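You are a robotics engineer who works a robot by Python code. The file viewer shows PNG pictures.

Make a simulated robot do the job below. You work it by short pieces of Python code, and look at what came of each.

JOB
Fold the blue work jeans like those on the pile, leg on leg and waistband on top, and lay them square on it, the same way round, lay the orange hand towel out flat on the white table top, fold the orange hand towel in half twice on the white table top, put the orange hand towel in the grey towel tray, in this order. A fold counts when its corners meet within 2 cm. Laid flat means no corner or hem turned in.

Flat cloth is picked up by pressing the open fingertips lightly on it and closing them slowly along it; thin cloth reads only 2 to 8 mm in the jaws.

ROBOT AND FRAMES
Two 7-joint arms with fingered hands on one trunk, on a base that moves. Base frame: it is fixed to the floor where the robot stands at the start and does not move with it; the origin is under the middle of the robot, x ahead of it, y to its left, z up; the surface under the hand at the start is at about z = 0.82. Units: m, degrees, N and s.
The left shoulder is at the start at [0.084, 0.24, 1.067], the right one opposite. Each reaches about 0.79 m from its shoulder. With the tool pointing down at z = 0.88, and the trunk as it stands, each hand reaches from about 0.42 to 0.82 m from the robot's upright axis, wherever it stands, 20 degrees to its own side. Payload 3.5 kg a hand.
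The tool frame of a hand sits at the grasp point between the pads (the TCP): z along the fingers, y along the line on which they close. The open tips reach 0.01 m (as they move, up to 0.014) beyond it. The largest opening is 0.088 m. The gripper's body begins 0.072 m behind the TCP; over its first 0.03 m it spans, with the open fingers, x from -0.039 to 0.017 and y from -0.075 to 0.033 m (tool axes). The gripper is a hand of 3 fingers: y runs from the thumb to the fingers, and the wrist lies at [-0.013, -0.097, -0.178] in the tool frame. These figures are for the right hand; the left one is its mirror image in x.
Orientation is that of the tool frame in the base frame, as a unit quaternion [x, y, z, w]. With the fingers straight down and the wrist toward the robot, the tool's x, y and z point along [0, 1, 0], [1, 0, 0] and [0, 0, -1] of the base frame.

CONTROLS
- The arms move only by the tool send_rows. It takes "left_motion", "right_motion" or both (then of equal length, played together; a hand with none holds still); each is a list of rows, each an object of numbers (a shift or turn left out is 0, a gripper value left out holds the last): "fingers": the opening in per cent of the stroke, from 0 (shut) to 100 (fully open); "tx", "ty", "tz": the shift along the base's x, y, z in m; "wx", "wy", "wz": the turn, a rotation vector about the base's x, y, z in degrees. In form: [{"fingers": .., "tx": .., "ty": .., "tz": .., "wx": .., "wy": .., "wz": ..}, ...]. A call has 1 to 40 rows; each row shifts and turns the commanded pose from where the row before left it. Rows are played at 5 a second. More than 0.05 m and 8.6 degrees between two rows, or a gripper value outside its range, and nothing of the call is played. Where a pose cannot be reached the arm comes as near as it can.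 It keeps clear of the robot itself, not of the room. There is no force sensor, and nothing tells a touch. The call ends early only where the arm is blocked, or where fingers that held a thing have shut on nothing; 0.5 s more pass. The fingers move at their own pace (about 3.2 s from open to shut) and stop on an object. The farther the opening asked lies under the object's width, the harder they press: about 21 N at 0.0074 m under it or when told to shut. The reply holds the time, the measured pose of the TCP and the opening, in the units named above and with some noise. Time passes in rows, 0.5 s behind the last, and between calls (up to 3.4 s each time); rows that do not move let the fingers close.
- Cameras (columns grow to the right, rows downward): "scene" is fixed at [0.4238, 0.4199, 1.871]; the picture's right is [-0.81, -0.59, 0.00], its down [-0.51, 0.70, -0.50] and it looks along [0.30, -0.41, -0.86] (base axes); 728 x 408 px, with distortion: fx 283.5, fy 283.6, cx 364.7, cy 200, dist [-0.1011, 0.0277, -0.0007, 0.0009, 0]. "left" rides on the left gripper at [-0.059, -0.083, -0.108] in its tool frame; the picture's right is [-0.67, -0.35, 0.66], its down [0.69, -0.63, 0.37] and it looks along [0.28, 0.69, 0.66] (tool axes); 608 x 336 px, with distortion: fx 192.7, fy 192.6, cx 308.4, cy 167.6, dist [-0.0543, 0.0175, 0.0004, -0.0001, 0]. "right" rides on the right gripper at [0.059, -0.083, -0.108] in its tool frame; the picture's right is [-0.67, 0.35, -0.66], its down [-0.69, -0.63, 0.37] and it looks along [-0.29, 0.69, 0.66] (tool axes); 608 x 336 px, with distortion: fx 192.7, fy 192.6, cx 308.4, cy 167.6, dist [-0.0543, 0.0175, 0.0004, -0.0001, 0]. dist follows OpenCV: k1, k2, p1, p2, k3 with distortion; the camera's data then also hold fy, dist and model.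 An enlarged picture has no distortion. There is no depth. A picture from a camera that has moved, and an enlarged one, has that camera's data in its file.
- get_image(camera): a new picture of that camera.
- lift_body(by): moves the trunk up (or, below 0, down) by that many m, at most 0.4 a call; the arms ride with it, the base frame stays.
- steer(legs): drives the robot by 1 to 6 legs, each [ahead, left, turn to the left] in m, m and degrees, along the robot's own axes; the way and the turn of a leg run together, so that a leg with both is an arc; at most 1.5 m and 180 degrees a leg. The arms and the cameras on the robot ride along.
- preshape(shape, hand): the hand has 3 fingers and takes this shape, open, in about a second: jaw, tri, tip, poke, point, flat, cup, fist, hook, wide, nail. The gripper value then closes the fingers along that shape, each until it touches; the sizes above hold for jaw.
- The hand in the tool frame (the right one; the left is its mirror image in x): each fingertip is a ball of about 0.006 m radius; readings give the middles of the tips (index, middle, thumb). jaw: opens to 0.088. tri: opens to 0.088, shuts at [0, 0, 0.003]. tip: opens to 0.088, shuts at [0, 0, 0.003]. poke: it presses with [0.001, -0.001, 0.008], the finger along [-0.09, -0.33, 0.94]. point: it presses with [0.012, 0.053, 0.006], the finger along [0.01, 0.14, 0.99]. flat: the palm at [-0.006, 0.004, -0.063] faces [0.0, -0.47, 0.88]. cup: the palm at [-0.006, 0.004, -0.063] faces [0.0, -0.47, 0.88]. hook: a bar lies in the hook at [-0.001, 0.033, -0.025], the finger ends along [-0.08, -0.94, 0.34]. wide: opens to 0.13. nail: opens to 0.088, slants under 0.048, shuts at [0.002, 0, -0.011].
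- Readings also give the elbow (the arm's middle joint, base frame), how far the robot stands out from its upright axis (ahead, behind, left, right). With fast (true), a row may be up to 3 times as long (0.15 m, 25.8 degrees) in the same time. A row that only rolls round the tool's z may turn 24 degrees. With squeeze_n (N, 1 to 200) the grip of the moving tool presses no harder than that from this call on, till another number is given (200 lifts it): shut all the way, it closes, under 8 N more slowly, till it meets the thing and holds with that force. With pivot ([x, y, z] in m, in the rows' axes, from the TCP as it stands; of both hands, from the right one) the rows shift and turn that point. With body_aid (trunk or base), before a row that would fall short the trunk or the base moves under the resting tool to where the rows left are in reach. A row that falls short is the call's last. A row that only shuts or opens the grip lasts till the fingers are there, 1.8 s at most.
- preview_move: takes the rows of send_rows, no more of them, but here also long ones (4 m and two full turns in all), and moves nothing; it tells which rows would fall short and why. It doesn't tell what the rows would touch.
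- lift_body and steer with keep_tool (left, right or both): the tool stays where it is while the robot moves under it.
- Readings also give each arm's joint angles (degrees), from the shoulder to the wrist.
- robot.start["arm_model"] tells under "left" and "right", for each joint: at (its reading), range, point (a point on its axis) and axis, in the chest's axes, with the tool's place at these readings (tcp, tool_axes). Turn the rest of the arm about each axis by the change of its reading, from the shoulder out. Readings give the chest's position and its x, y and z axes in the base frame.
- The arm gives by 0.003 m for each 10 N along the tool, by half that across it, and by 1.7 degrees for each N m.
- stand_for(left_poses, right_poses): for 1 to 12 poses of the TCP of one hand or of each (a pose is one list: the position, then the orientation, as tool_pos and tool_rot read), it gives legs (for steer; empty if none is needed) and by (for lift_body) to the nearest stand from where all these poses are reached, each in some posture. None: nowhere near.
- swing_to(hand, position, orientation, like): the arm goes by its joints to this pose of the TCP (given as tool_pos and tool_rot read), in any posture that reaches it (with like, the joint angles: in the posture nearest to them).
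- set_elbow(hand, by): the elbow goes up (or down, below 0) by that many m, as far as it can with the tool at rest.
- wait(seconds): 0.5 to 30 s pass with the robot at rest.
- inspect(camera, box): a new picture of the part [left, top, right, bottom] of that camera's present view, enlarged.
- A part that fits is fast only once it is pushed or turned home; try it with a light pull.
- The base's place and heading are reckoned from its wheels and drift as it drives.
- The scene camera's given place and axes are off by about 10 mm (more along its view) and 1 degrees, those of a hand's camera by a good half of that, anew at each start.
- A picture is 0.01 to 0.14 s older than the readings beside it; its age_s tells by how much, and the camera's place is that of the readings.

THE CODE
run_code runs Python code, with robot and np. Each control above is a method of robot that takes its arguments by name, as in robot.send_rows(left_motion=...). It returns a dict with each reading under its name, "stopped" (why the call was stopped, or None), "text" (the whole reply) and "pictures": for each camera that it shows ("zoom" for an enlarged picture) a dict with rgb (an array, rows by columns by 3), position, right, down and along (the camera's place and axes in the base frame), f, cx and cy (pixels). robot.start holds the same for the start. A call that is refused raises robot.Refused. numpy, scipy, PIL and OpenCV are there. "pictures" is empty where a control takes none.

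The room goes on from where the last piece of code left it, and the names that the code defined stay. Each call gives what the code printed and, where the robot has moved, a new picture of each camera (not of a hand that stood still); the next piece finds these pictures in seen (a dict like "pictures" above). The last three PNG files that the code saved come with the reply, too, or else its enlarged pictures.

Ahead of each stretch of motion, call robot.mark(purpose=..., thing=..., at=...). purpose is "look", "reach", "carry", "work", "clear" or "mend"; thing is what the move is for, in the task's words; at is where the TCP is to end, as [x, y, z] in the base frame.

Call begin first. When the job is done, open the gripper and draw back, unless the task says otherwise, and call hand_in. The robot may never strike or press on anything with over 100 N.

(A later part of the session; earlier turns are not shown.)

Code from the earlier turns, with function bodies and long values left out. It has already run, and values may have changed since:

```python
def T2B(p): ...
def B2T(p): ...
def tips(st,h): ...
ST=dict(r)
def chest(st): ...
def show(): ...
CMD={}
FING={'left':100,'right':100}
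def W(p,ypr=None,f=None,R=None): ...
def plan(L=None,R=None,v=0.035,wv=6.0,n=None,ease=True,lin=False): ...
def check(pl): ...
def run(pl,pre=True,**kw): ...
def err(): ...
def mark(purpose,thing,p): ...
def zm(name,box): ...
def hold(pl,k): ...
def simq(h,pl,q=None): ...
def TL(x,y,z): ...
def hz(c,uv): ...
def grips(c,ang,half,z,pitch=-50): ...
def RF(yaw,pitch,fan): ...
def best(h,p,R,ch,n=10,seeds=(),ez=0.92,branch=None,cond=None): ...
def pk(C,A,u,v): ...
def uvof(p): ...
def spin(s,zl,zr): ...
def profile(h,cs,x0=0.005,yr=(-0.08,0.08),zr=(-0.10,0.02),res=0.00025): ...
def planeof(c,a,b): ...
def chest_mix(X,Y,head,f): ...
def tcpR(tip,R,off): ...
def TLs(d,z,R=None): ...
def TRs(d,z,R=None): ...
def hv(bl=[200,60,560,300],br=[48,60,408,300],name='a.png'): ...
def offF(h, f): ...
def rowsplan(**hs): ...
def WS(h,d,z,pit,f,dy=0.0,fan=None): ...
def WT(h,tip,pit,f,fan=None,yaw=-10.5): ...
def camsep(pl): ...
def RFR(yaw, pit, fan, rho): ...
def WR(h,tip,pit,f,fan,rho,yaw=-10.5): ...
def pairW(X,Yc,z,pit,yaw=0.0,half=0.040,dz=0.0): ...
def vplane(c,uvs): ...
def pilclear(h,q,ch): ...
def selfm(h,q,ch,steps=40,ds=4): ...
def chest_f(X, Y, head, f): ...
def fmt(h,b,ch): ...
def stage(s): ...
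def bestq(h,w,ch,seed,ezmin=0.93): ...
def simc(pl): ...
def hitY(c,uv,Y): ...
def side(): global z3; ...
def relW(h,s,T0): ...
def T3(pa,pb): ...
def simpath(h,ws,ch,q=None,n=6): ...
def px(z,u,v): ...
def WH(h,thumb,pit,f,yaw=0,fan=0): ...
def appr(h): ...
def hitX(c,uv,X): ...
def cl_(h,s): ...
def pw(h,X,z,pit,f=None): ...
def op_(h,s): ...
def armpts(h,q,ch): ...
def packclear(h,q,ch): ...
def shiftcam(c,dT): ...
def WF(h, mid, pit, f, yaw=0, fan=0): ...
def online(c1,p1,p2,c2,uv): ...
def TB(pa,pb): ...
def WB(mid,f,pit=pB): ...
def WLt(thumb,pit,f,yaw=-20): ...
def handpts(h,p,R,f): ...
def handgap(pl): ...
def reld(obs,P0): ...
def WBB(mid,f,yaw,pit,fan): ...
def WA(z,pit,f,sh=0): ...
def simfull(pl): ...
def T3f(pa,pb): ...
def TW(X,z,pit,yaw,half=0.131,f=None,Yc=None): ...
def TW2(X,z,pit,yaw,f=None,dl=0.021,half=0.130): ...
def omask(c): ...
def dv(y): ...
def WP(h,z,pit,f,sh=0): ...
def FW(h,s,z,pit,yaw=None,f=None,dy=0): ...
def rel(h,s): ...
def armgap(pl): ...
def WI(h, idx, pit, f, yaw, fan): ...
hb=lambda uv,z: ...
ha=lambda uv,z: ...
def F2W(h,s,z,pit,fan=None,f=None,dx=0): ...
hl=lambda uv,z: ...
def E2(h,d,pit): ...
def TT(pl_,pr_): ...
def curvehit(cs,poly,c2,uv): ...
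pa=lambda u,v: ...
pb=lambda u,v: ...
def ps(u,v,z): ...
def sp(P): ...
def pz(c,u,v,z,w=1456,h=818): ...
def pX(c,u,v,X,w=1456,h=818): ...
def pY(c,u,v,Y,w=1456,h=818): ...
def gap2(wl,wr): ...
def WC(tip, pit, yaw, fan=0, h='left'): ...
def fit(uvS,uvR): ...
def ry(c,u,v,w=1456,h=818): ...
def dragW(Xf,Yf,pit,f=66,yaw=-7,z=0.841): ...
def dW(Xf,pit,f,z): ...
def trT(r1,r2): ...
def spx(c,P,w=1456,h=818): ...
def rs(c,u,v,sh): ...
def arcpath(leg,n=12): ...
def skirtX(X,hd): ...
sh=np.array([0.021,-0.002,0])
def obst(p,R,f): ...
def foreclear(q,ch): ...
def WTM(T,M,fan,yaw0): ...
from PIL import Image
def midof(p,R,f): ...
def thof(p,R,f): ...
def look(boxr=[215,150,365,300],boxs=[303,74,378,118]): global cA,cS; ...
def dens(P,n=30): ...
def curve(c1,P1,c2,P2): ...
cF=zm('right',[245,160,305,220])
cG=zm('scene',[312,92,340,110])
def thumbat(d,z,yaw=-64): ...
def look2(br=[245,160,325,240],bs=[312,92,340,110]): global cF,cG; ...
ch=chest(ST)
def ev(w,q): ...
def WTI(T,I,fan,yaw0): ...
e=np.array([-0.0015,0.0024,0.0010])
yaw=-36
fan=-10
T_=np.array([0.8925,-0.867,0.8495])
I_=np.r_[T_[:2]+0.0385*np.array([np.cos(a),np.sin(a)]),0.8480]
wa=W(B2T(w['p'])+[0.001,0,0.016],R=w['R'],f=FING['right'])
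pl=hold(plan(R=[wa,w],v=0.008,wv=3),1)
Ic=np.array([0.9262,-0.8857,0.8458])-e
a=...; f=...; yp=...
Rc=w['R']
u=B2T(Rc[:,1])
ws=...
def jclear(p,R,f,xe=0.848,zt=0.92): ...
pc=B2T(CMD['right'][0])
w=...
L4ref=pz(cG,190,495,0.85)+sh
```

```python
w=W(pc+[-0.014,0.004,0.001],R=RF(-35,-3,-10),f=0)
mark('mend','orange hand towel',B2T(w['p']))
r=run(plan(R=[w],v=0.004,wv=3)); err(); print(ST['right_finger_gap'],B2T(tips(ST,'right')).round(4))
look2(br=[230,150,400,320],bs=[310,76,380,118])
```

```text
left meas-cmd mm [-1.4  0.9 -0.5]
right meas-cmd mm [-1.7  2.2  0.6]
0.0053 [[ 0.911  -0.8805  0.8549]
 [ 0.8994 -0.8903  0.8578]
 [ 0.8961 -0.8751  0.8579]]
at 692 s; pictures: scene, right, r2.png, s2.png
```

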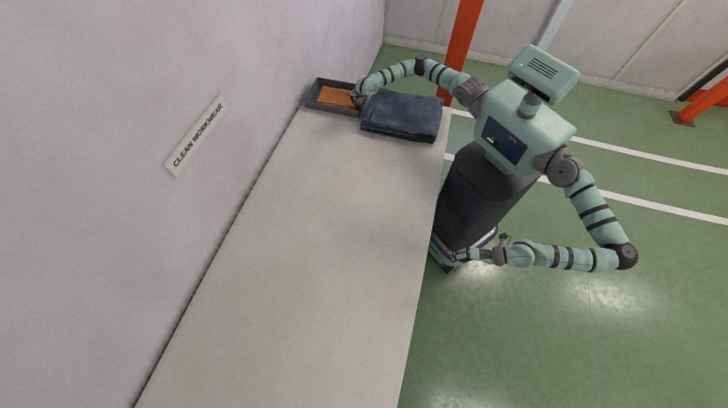

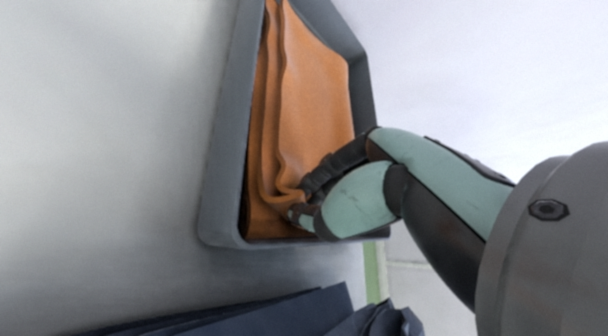

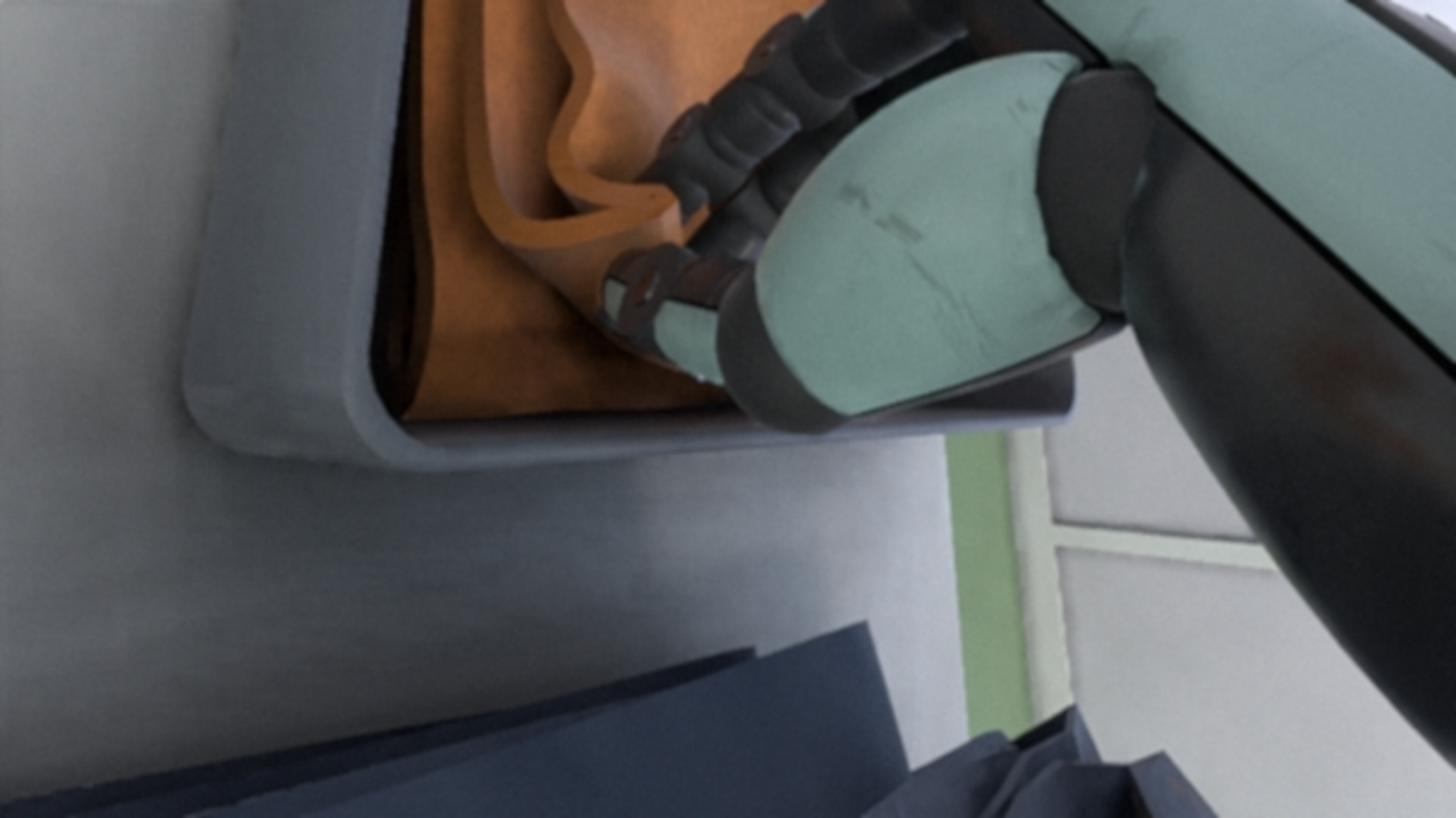

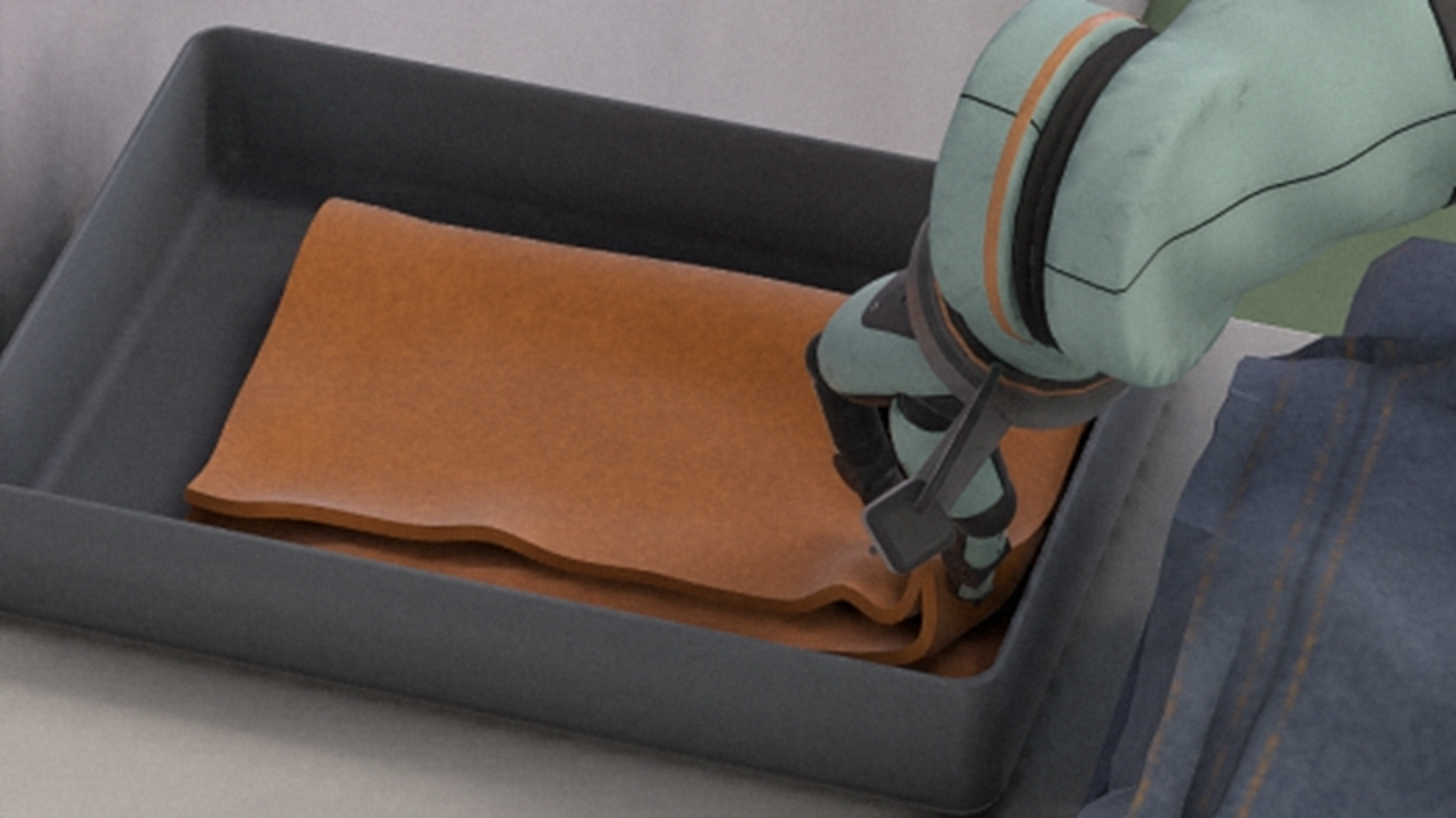

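```python
tp=B2T(tips(ST,'right')); pc=B2T(CMD['right'][0]); Rc=CMD['right'][1]
dz=0.8475-tp[0][2]
ws=[W(pc+[0,0,dz*0.3],R=Rc,f=0),W(pc+[-0.0005,0,dz*0.7],R=RF(-35,-5,-10),f=0),W(pc+[-0.001,0,dz],R=RF(-35,-7,-10),f=0)]
Ic=tp[0]+[-0.001,0,dz]-e; print(Ic+e)
for d,z in [(0.026,0.8545),(0.030,0.8585),(0.033,0.862)]:
    hd=np.sqrt(d**2-(z-0.8475)**2); a=np.radians(-37+np.degrees(np.arcsin(0.005/d)))
    Tt=np.r_[Ic[:2]-hd*np.array([np.cos(a),np.sin(a)]),z-e[2]]
    w,yp,f=WTI(Tt,Ic,fan,-37); ws.append(w); print((Tt+e).round(4),yp,f,jclear(w['p']+T2B(e),w['R'],f),obst(w['p']+T2B(e),w['R'],f)['near'])
pl=rowsplan(right=ws); print(simc(pl)); print(check(pl))
```

```text
[ 0.90997951 -0.88045547  0.8475    ]
[ 0.8875 -0.8695  0.8545] [-37.3 -14. ] 14.2 (0.016, 8) (0.004, 6)
[ 0.8852 -0.8676  0.8585] [-37.6 -20.1] 18.9 (0.021, 8) (0.001, 6)
[ 0.8839 -0.8664  0.862 ] [-37.8 -24.9] 22.4 (0.025, 8) (0.0, 6)
[(np.float64(0.173), 56, np.float64(0.0001)), (np.float64(0.171), 58, np.float64(0.0)), (np.float64(0.174), 59, np.float64(0.0)), (np.float64(0.185), 56, np.float64(0.0)), (np.float64(0.193), 54, np.float64(0.0)), (np.float64(0.202), 52, np.float64(0.0))]
['every row is in reach']
at 692 s; pictures: scene
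```

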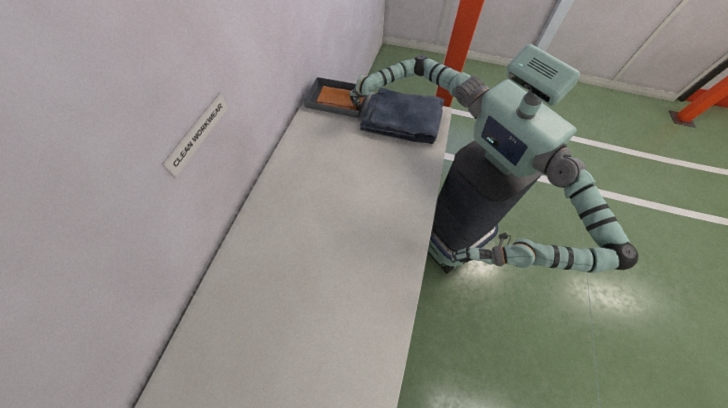

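```python
ws=ws[:4]
d,z=0.0295,0.8595; hd=np.sqrt(d**2-(z-0.8475)**2); a=np.radians(-37+np.degrees(np.arcsin(0.005/d)))
Tt=np.r_[Ic[:2]-hd*np.array([np.cos(a),np.sin(a)]),z-e[2]]
w,yp,f=WTI(Tt,Ic,fan,-37); print((Tt+e).round(4),yp,f)
pw=B2T(w['p'])
w=W(pw,R=RF(yp[0],-21.5,fan),f=f)
ws+=[w,w]
for dz,ff in [(0.004,f),(0.011,f),(0.019,f+4),(0.027,f+9),(0.033,f+13),(0.036,f+13)]: ws.append(W(pw+[0,0,dz],R=w['R'],f=ff))
print([obst(x['p']+T2B(e),x['R'],x['f'])['near'][0] for x in ws])
mark('mend','orange hand towel',B2T(ws[-1]['p']))
r=run(rowsplan(right=ws)); show(); err(); print(B2T(tips(ST,'right')).round(4))
look2(br=[230,110,400,280],bs=[310,76,380,118])
```

```text
[ 0.886  -0.8681  0.8595] [-37.8 -22.7] 18.3
[0.01, 0.009, 0.008, 0.004, 0.002, 0.002, 0.002, 0.003, 0.009, 0.016, 0.022, 0.025]
t 694.6 base (array([ 0.1636, -0.6916]), np.float64(50.3)) chest z 1.1286
left [ 0.3188 -0.1449  0.9508] ypr [14.1 30.2 -0.1] gap 0.0258 q [38, 84, -39, 121, 55, -20, 39] elb [-0.13 -0.23  1.1 ] 
    tips [[-0.005, 0.0196, 0.0039], [0.0092, 0.0186, 0.0023], [-0.0003, -0.0189, 0.0016]]
right [ 0.8973 -0.8774  0.8923] ypr [-33.9 -22.   -9.3] gap 0.0272 q [-3, 84, 15, 74, 103, -114, 102] elb [ 0.63 -0.98  1.09] 
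    tips [[0.0053, 0.0198, 0.0025], [-0.0097, 0.0205, 0.0041], [0.0, -0.0204, 0.0013]]
left meas-cmd mm [-1.4  0.8 -0.3]
right meas-cmd mm [-2.2  1.8  1. ]
[[ 0.9138 -0.8841  0.8818]
 [ 0.9054 -0.8967  0.8826]
 [ 0.8818 -0.8657  0.8986]]
at 695 s; pictures: scene, right, r2.png, s2.png
```

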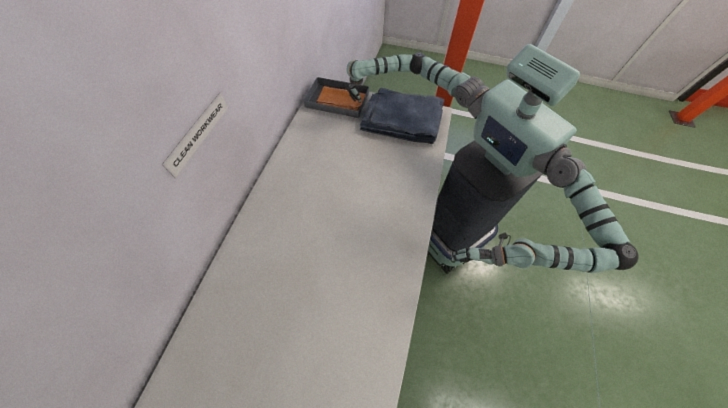

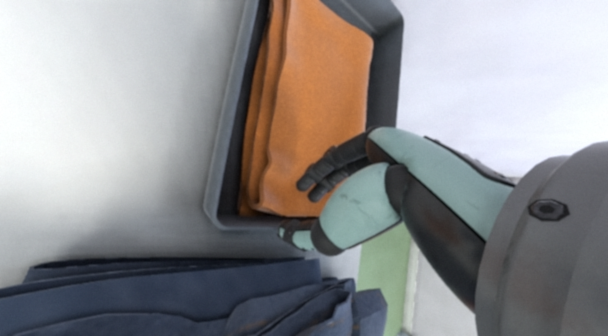

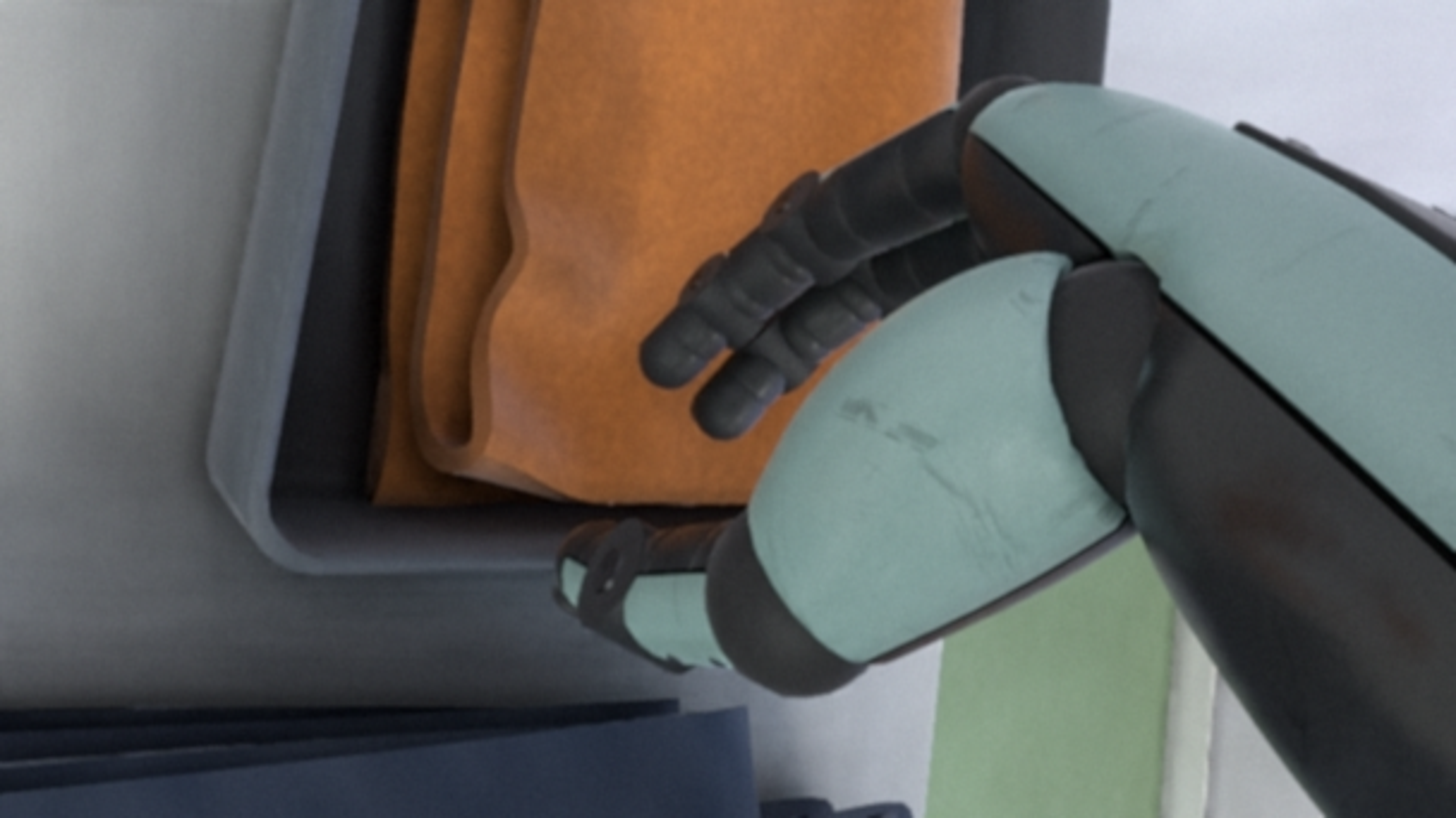

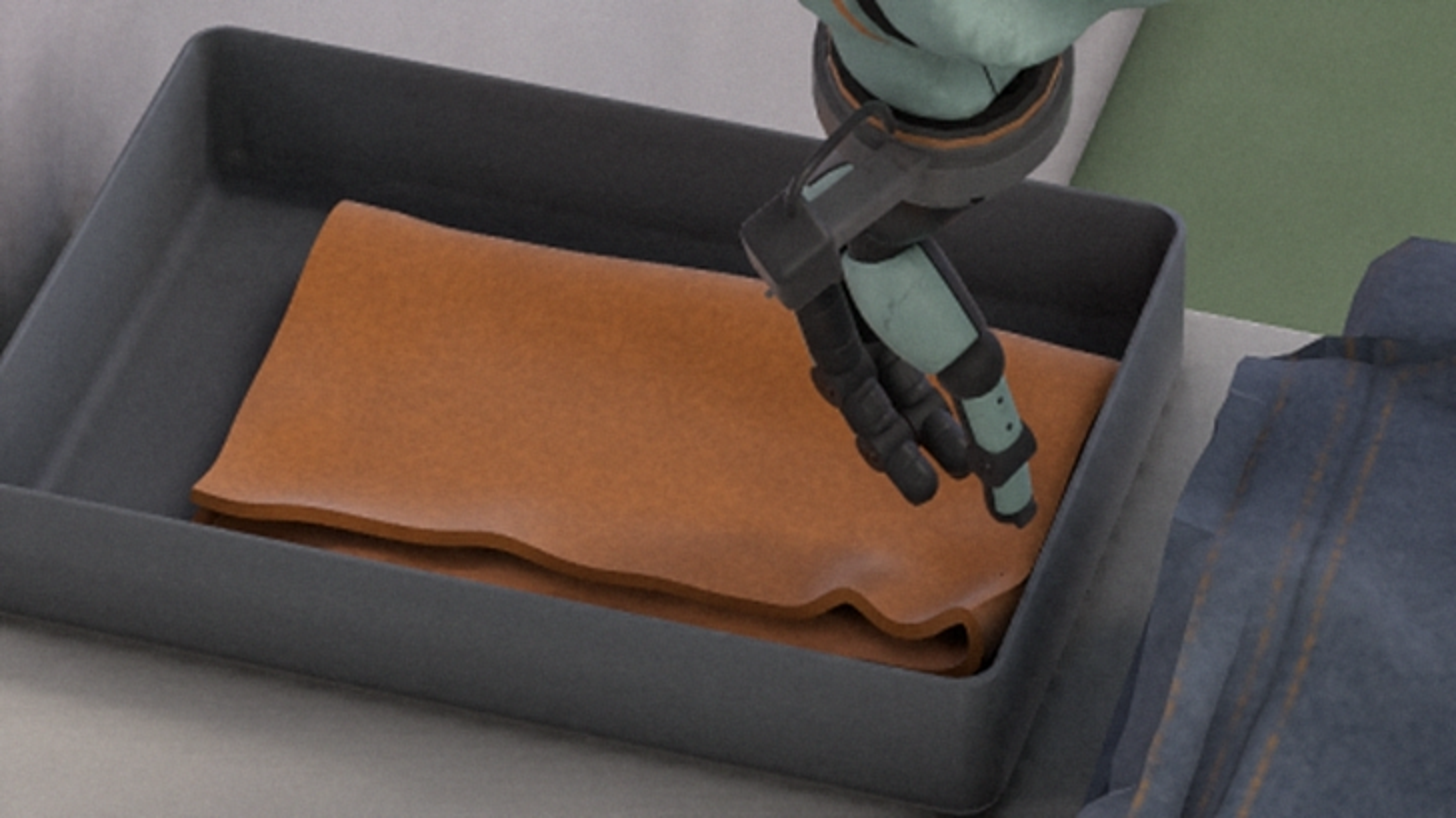

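```python
ap,ea=trT(ry(cF,455,462),rs(cG,975,645,sh)); print('upper apex',ap.round(4),round(ea,4),'lower corner',pz(cF,374,503,0.835))
w1=W([0.905,-0.865,0.93],R=RF(-35,-10,-6),f=55)
w2=W([0.915,-0.83,0.975],R=RF(-28,8,0),f=85)
pl=plan(R=[w1,w2],v=0.025,wv=6); print(len(pl['right']['rows']))
for p,R,ff,o,c in zip(pl['right']['p'],pl['right']['R'],pl['right']['f'],simq('right',pl),simc(pl)):
    ob=obst(p,R,ff); print(B2T(p).round(3),round(ff),[v[0] for v in ob.values()],foreclear(o[0],ch),c)
# where the far corners fall in the hand camera there
def inview(w,P):
    R=w['R']; c=w['p']+R@np.array([0.059,-0.083,-0.108]); d=R.T@(T2B(P)-c)
    x=d@np.array([-0.67,0.35,-0.66]);y=d@np.array([-0.69,-0.63,0.37]);z=d@np.array([-0.29,0.69,0.66]); return (308+192.7*x/z).round(),(168+192.7*y/z).round(),B2T(c).round(3)
print(inview(w2,[1.12,-0.845,0.84]))
```

```text
upper apex [ 0.8903 -0.857   0.8497] 0.0057 lower corner [ 0.8771 -0.8498  0.835 ]
8
[ 0.9   -0.877  0.898] 35 [0.015, 0.031, 0.22, 0.049, 0.118] 0.128 (np.float64(0.19), 51, np.float64(0.0002))
[ 0.902 -0.873  0.91 ] 42 [0.014, 0.043, 0.222, 0.054, 0.127] 0.139 (np.float64(0.184), 52, np.float64(0.0))
[ 0.904 -0.867  0.926] 52 [0.015, 0.057, 0.226, 0.063, 0.139] 0.152 (np.float64(0.177), 53, np.float64(0.0))
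[ 0.907 -0.859  0.94 ] 61 [0.023, 0.069, 0.231, 0.071, 0.151] 0.158 (np.float64(0.17), 53, np.float64(0.0))
[ 0.909 -0.851  0.953] 69 [0.031, 0.079, 0.235, 0.08, 0.164] 0.169 (np.float64(0.166), 51, np.float64(0.0))
[ 0.912 -0.841  0.965] 77 [0.038, 0.088, 0.238, 0.088, 0.179] 0.174 (np.float64(0.164), 47, np.float64(0.0))
[ 0.914 -0.834  0.972] 82 [0.043, 0.092, 0.238, 0.092, 0.19] 0.183 (np.float64(0.164), 44, np.float64(0.0))
[ 0.915 -0.83   0.975] 85 [0.044, 0.094, 0.238, 0.094, 0.196] 0.184 (np.float64(0.164), 43, np.float64(0.0002))
(np.float64(249.0), np.float64(126.0), array([ 0.857, -0.732,  1.07 ]))
at 695 s; pictures: none, as the robot has not moved
```

```python
mark('clear','orange hand towel',[0.72,-0.58,1.0])
r=run(pl); show()
cF=zm('right',[220,100,290,150]); Image.fromarray(cF['rgb']).resize((1456,818)).save('/tmp/r2.png')
cG=zm('scene',[312,92,340,110]); Image.fromarray(cG['rgb']).resize((1456,818)).save('/tmp/s2.png')
cA=zm('right',[200,100,380,290]); Image.fromarray(cA['rgb']).resize((1456,818)).save('/tmp/r1.png')
```

```text
t 696.7 base (array([ 0.1636, -0.6916]), np.float64(50.3)) chest z 1.1286
left [ 0.3187 -0.1448  0.9507] ypr [14.1 30.2 -0.1] gap 0.0258 q [38, 84, -39, 121, 55, -20, 39] elb [-0.13 -0.23  1.1 ] 
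    tips [[-0.005, 0.0196, 0.0039], [0.0092, 0.0186, 0.0023], [-0.0003, -0.0189, 0.0016]]
right [ 0.9132 -0.8275  0.9762] ypr [-27.8   7.9  -0. ] gap 0.075 q [-17, 86, 31, 101, 78, -108, 115] elb [ 0.61 -1.    1.11] 
    tips [[0.0054, 0.0432, 0.0046], [-0.0092, 0.0428, 0.0029], [0.0006, -0.0438, 0.0021]]
at 697 s; pictures: scene, right, r2.png, s2.png, r1.png
```

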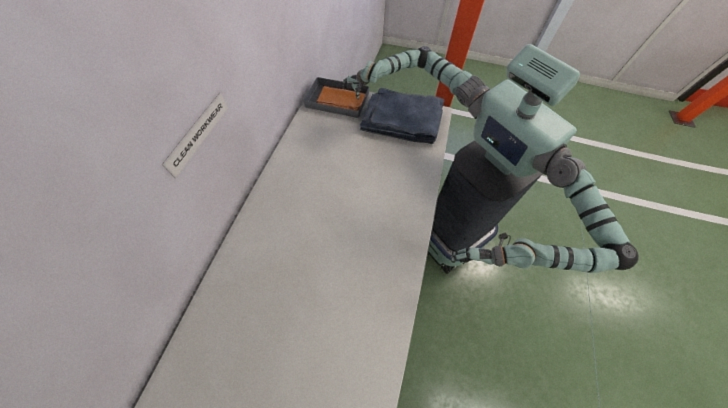

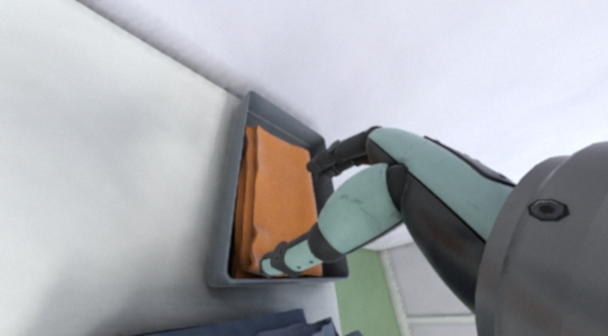

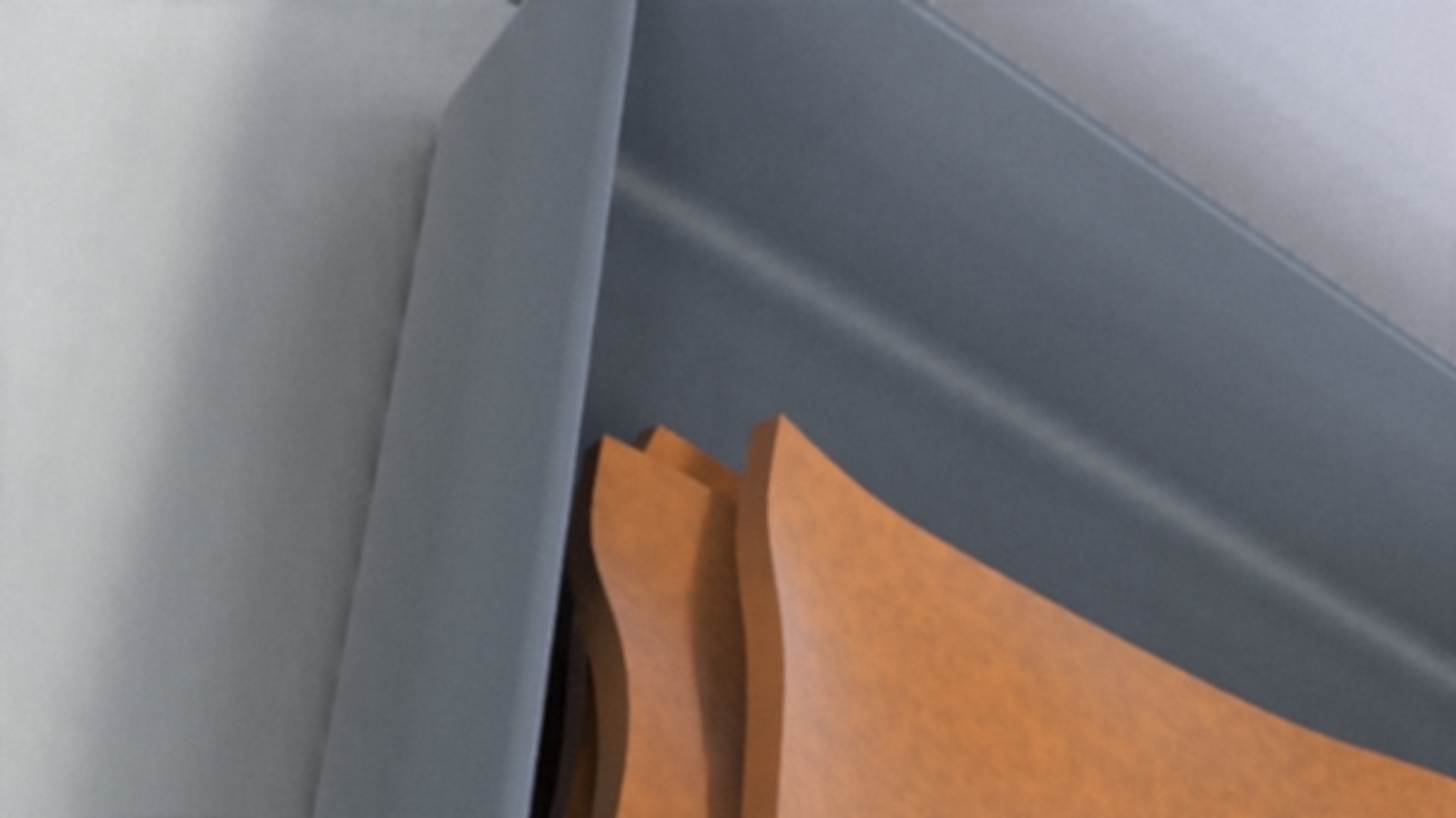

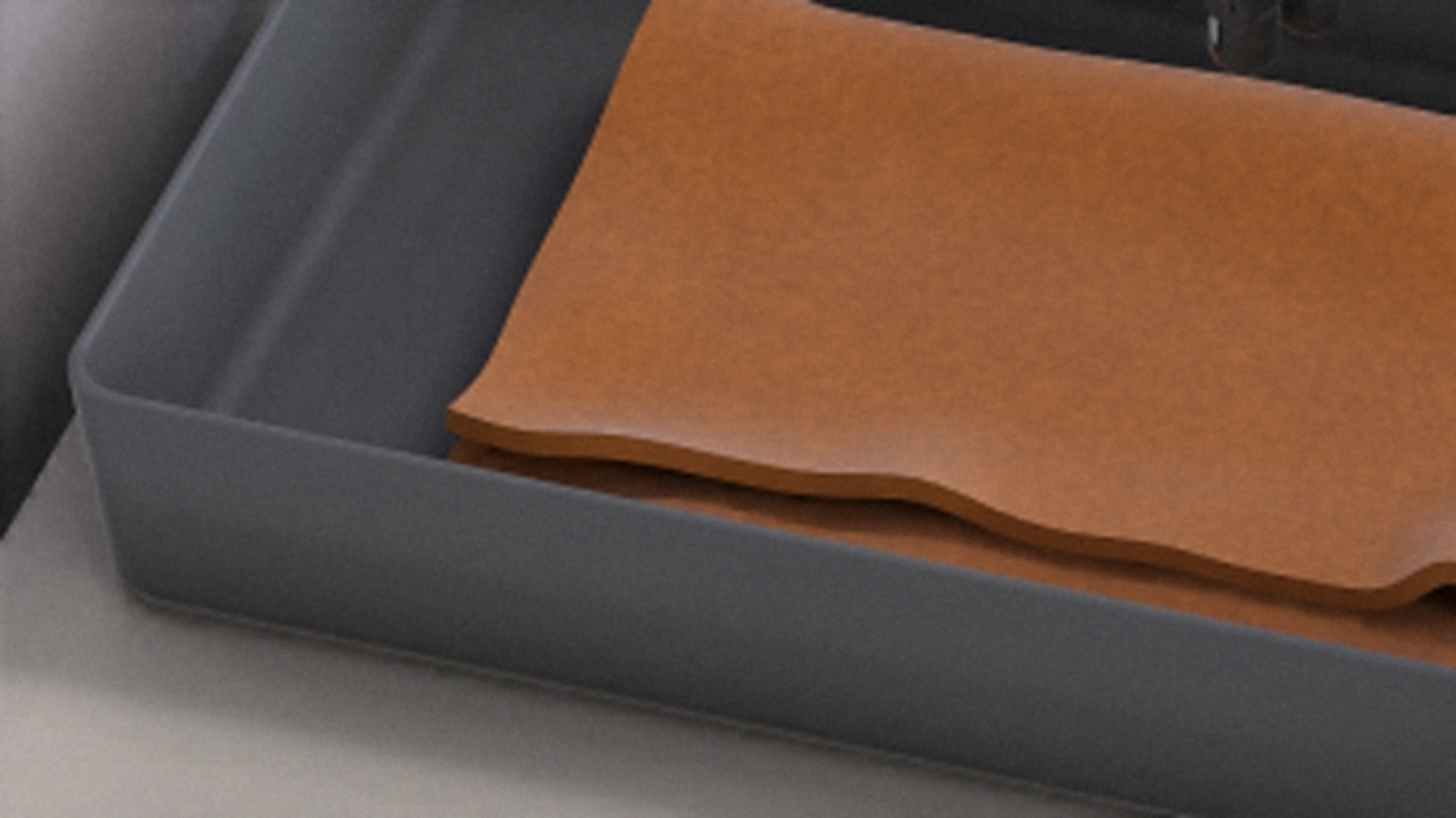

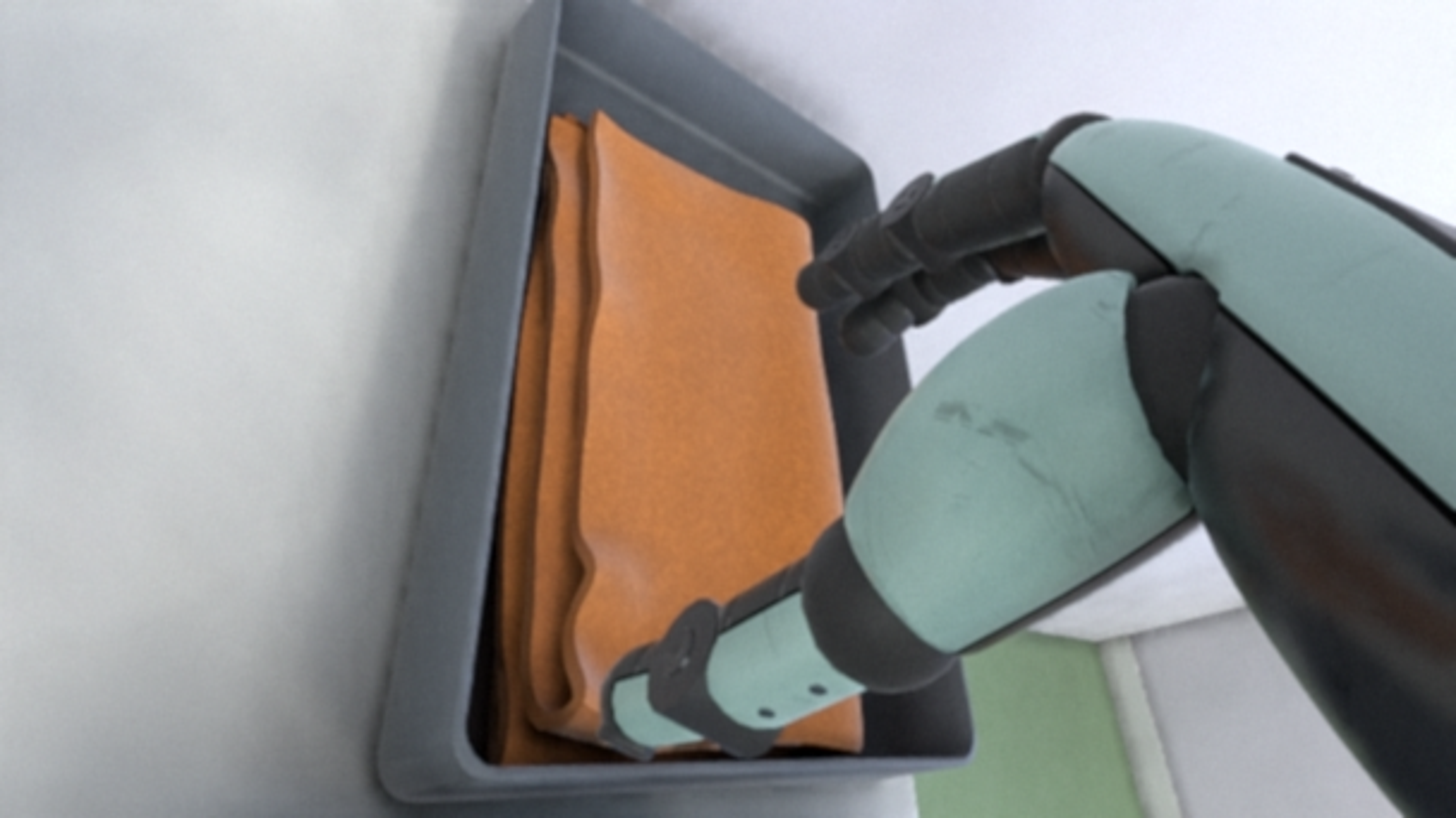

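```python
L4,e4=trT(ry(cF,768,421),rs(cG,448,418,sh)); print('L4',L4.round(4),round(e4,4))
for z in (0.835,0.84,0.845): print(z,'L2 top',pz(cF,660,425,z),'L3 top',pz(cF,603,435,z),'L4 top',pz(cF,782,414,z+0.008))
print('near upper',pz(cA,548,728,0.847),'near lower',pz(cA,503,762,0.835))
print('L2 edge',[pz(cA,u,v,0.83)[:2].round(3) for u,v in [(535,260),(518,360),(505,500),(500,620)]])
print('L3 edge',[pz(cA,u,v,0.838)[:2].round(3) for u,v in [(553,260),(548,360),(538,500),(530,620)]])
print('L4 edge',[pz(cA,u,v,0.845)[:2].round(3) for u,v in [(597,260),(588,360),(580,500)]])
cE=zm('right',[225,135,275,235]); Image.fromarray((255*(cE['rgb']/255.)**0.5).astype(np.uint8)).resize((1456,818)).save('/tmp/r1.png')
cD=zm('right',[232,120,268,150]); Image.fromarray((255*(cD['rgb']/255.)**0.5).astype(np.uint8)).resize((1456,818)).save('/tmp/r2.png')
```

```text
L4 [ 1.121  -0.8518  0.851 ] 0.0011
0.835 L2 top [ 1.1292 -0.8461  0.835 ] L3 top [ 1.1229 -0.8393  0.835 ] L4 top [ 1.1323 -0.8574  0.843 ]
0.84 L2 top [ 1.1234 -0.8437  0.84  ] L3 top [ 1.1172 -0.8371  0.84  ] L4 top [ 1.1262 -0.8546  0.848 ]
0.845 L2 top [ 1.1176 -0.8413  0.845 ] L3 top [ 1.1116 -0.8348  0.845 ] L4 top [ 1.1202 -0.8519  0.853 ]
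near upper [ 0.8869 -0.8569  0.847 ] near lower [ 0.8803 -0.8508  0.835 ]
L2 edge [array([ 1.049, -0.843]), array([ 1.004, -0.841]), array([ 0.954, -0.844]), array([ 0.918, -0.847])]
L3 edge [array([ 1.046, -0.846]), array([ 1.003, -0.849]), array([ 0.952, -0.851]), array([ 0.916, -0.853])]
L4 edge [array([ 1.049, -0.861]), array([ 1.004, -0.861]), array([ 0.952, -0.862])]
at 697 s; pictures: r1.png, r2.png
```

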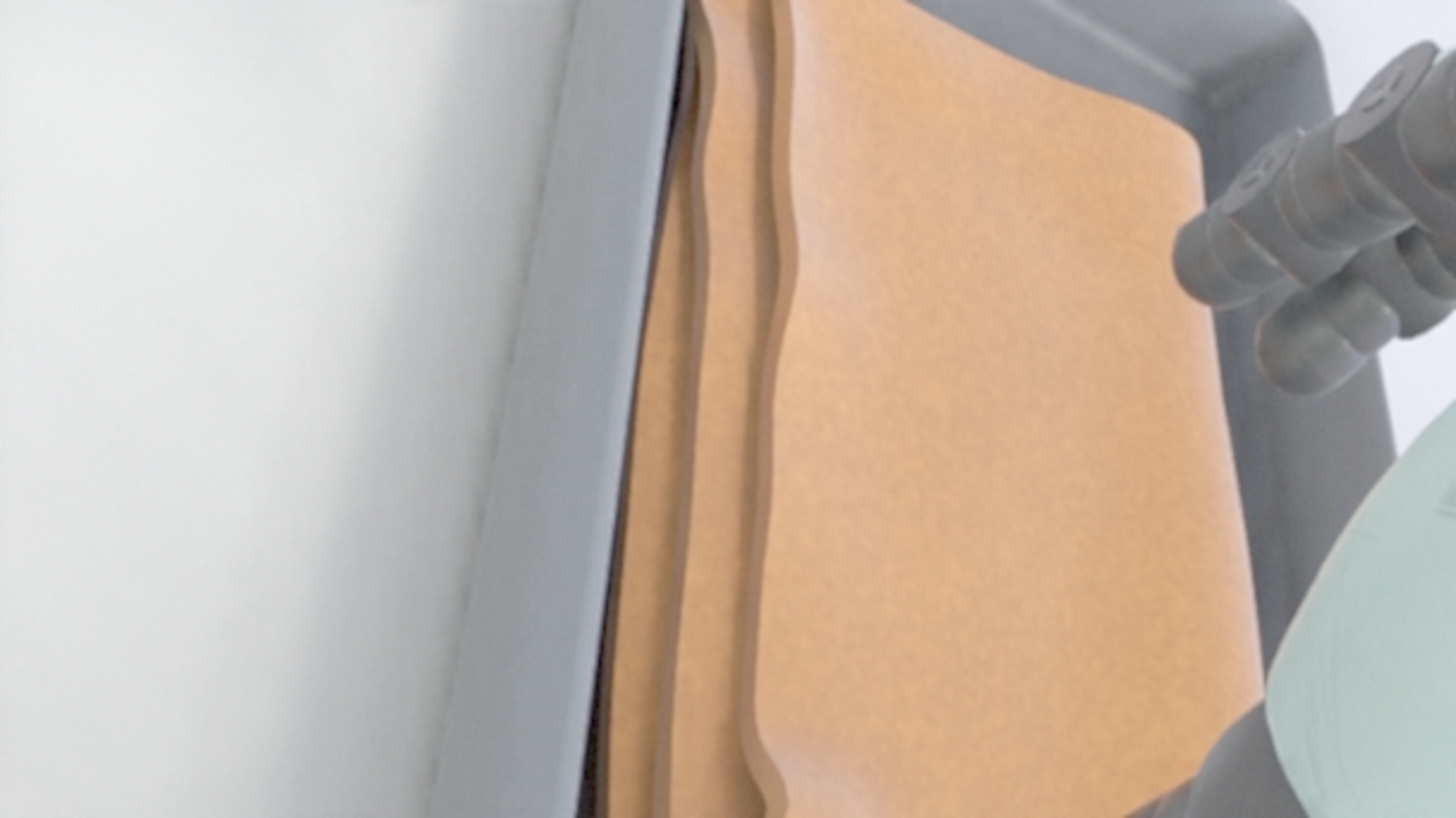

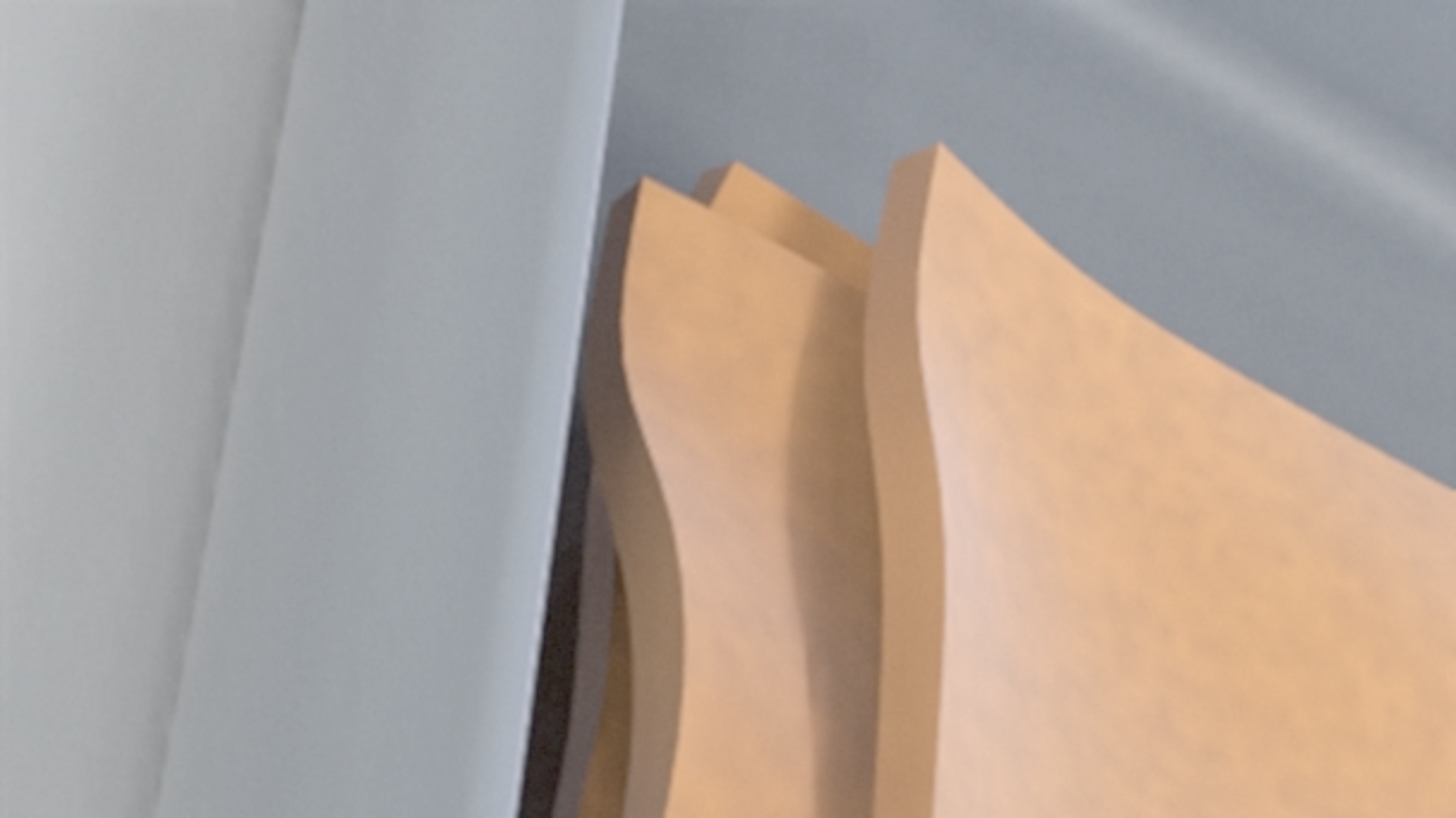

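```python
ch=chest(ST)
w1=W([0.875,-0.72,1.005],R=RF(-8,14,0),f=100)
w2=W([0.78,-0.56,1.01],R=RF(22,22,0),f=100)
pl=plan(R=[w1,w2],v=0.035,wv=6); print(len(pl['right']['rows']))
for p,R,ff,o,c in zip(pl['right']['p'],pl['right']['R'],pl['right']['f'],simq('right',pl),simc(pl)):
    ob=obst(p,R,ff); print(B2T(p).round(3),round(ff),ob['jeans'][0],foreclear(o[0],ch),c,o[1])
print(check(pl))
```

```text
11
[ 0.912 -0.819  0.979] 86 0.046 0.179 (np.float64(0.164), 42, np.float64(0.0)) [ 0.62 -1.    1.12]
[ 0.905 -0.797  0.987] 89 0.052 0.193 (np.float64(0.17), 39, np.float64(0.0)) [ 0.62 -1.    1.12]
[ 0.894 -0.766  0.997] 94 0.06 0.191 (np.float64(0.174), 35, np.float64(0.0)) [ 0.62 -0.99  1.13]
[ 0.882 -0.736  1.003] 98 0.066 0.195 (np.float64(0.184), 31, np.float64(0.0)) [ 0.63 -0.98  1.14]
[ 0.869 -0.706  1.006] 100 0.073 0.202 (np.float64(0.192), 28, np.float64(0.0001)) [ 0.63 -0.98  1.15]
[ 0.854 -0.677  1.007] 100 0.087 0.205 (np.float64(0.203), 24, np.float64(0.0001)) [ 0.64 -0.97  1.16]
[ 0.838 -0.648  1.008] 100 0.104 0.206 (np.float64(0.215), 21, np.float64(0.0001)) [ 0.64 -0.95  1.19]
[ 0.82  -0.619  1.009] 100 0.123 0.211 (np.float64(0.229), 18, np.float64(0.0)) [ 0.65 -0.94  1.17]
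[ 0.802 -0.59   1.01 ] 100 0.143 0.21 (np.float64(0.242), 15, np.float64(0.0001)) [ 0.66 -0.93  1.14]
[ 0.787 -0.57   1.01 ] 100 0.158 0.205 (np.float64(0.253), 13, np.float64(0.0)) [ 0.67 -0.92  1.13]
[ 0.78 -0.56  1.01] 100 0.164 0.2 (np.float64(0.26), 13, np.float64(0.0)) [ 0.67 -0.92  1.12]
['every row is in reach']
at 697 s; pictures: scene
```

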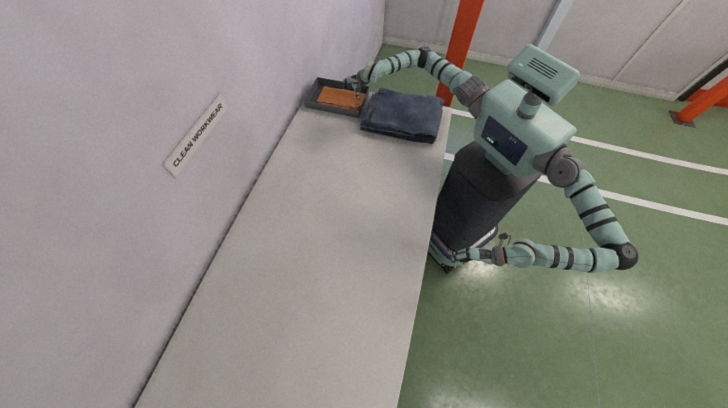

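```python
w1=W([0.875,-0.72,1.005],R=RF(-10,10,0),f=100)
w2=W([0.79,-0.56,1.01],R=RF(18,14,0),f=100)
pL=B2T(CMD['left'][0])
pl=plan(L=[W(pL,f=62),W(pL,f=100)],R=[w1,w2],v=0.035,wv=6); print(simc(pl)[-1],min(c[0] for c in simc(pl)))
mark('clear','orange hand towel',[0.79,-0.56,1.01])
r=run(pl); show()
cG=zm('scene',[298,66,458,156]); Image.fromarray(cG['rgb']).resize((1456,818)).save('/tmp/s1.png')
cS=zm('scene',[303,74,378,118]); Image.fromarray(cS['rgb']).resize((1456,818)).save('/tmp/s2.png')
cJ=zm('scene',[352,84,452,146]); Image.fromarray((255*(cJ['rgb']/255.)**0.7).astype(np.uint8)).resize((1456,818)).save('/tmp/s3.png')
```

```text
(np.float64(0.277), 19, np.float64(0.0)) 0.166
t 699.9 base (array([ 0.1636, -0.6916]), np.float64(50.3)) chest z 1.1303
left [ 0.3184 -0.1443  0.9506] ypr [14.2 30.1  0. ] gap 0.083 q [38, 84, -39, 121, 55, -20, 38] elb [-0.13 -0.23  1.1 ] 
    tips [[-0.006, 0.0498, 0.0021], [0.0086, 0.0503, 0.0042], [0.0003, -0.0498, 0.0001]]
right [ 0.7888 -0.5584  1.0109] ypr [18.  13.8 -0.1] gap 0.0825 q [37, 85, -17, 125, 77, -107, 111] elb [ 0.68 -0.9   1.12] 
    tips [[0.0051, 0.0496, 0.0033], [-0.0098, 0.0509, 0.0034], [0.0006, -0.0504, 0.002]]
at 700 s; pictures: scene, right, left, s1.png, s2.png, s3.png
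```

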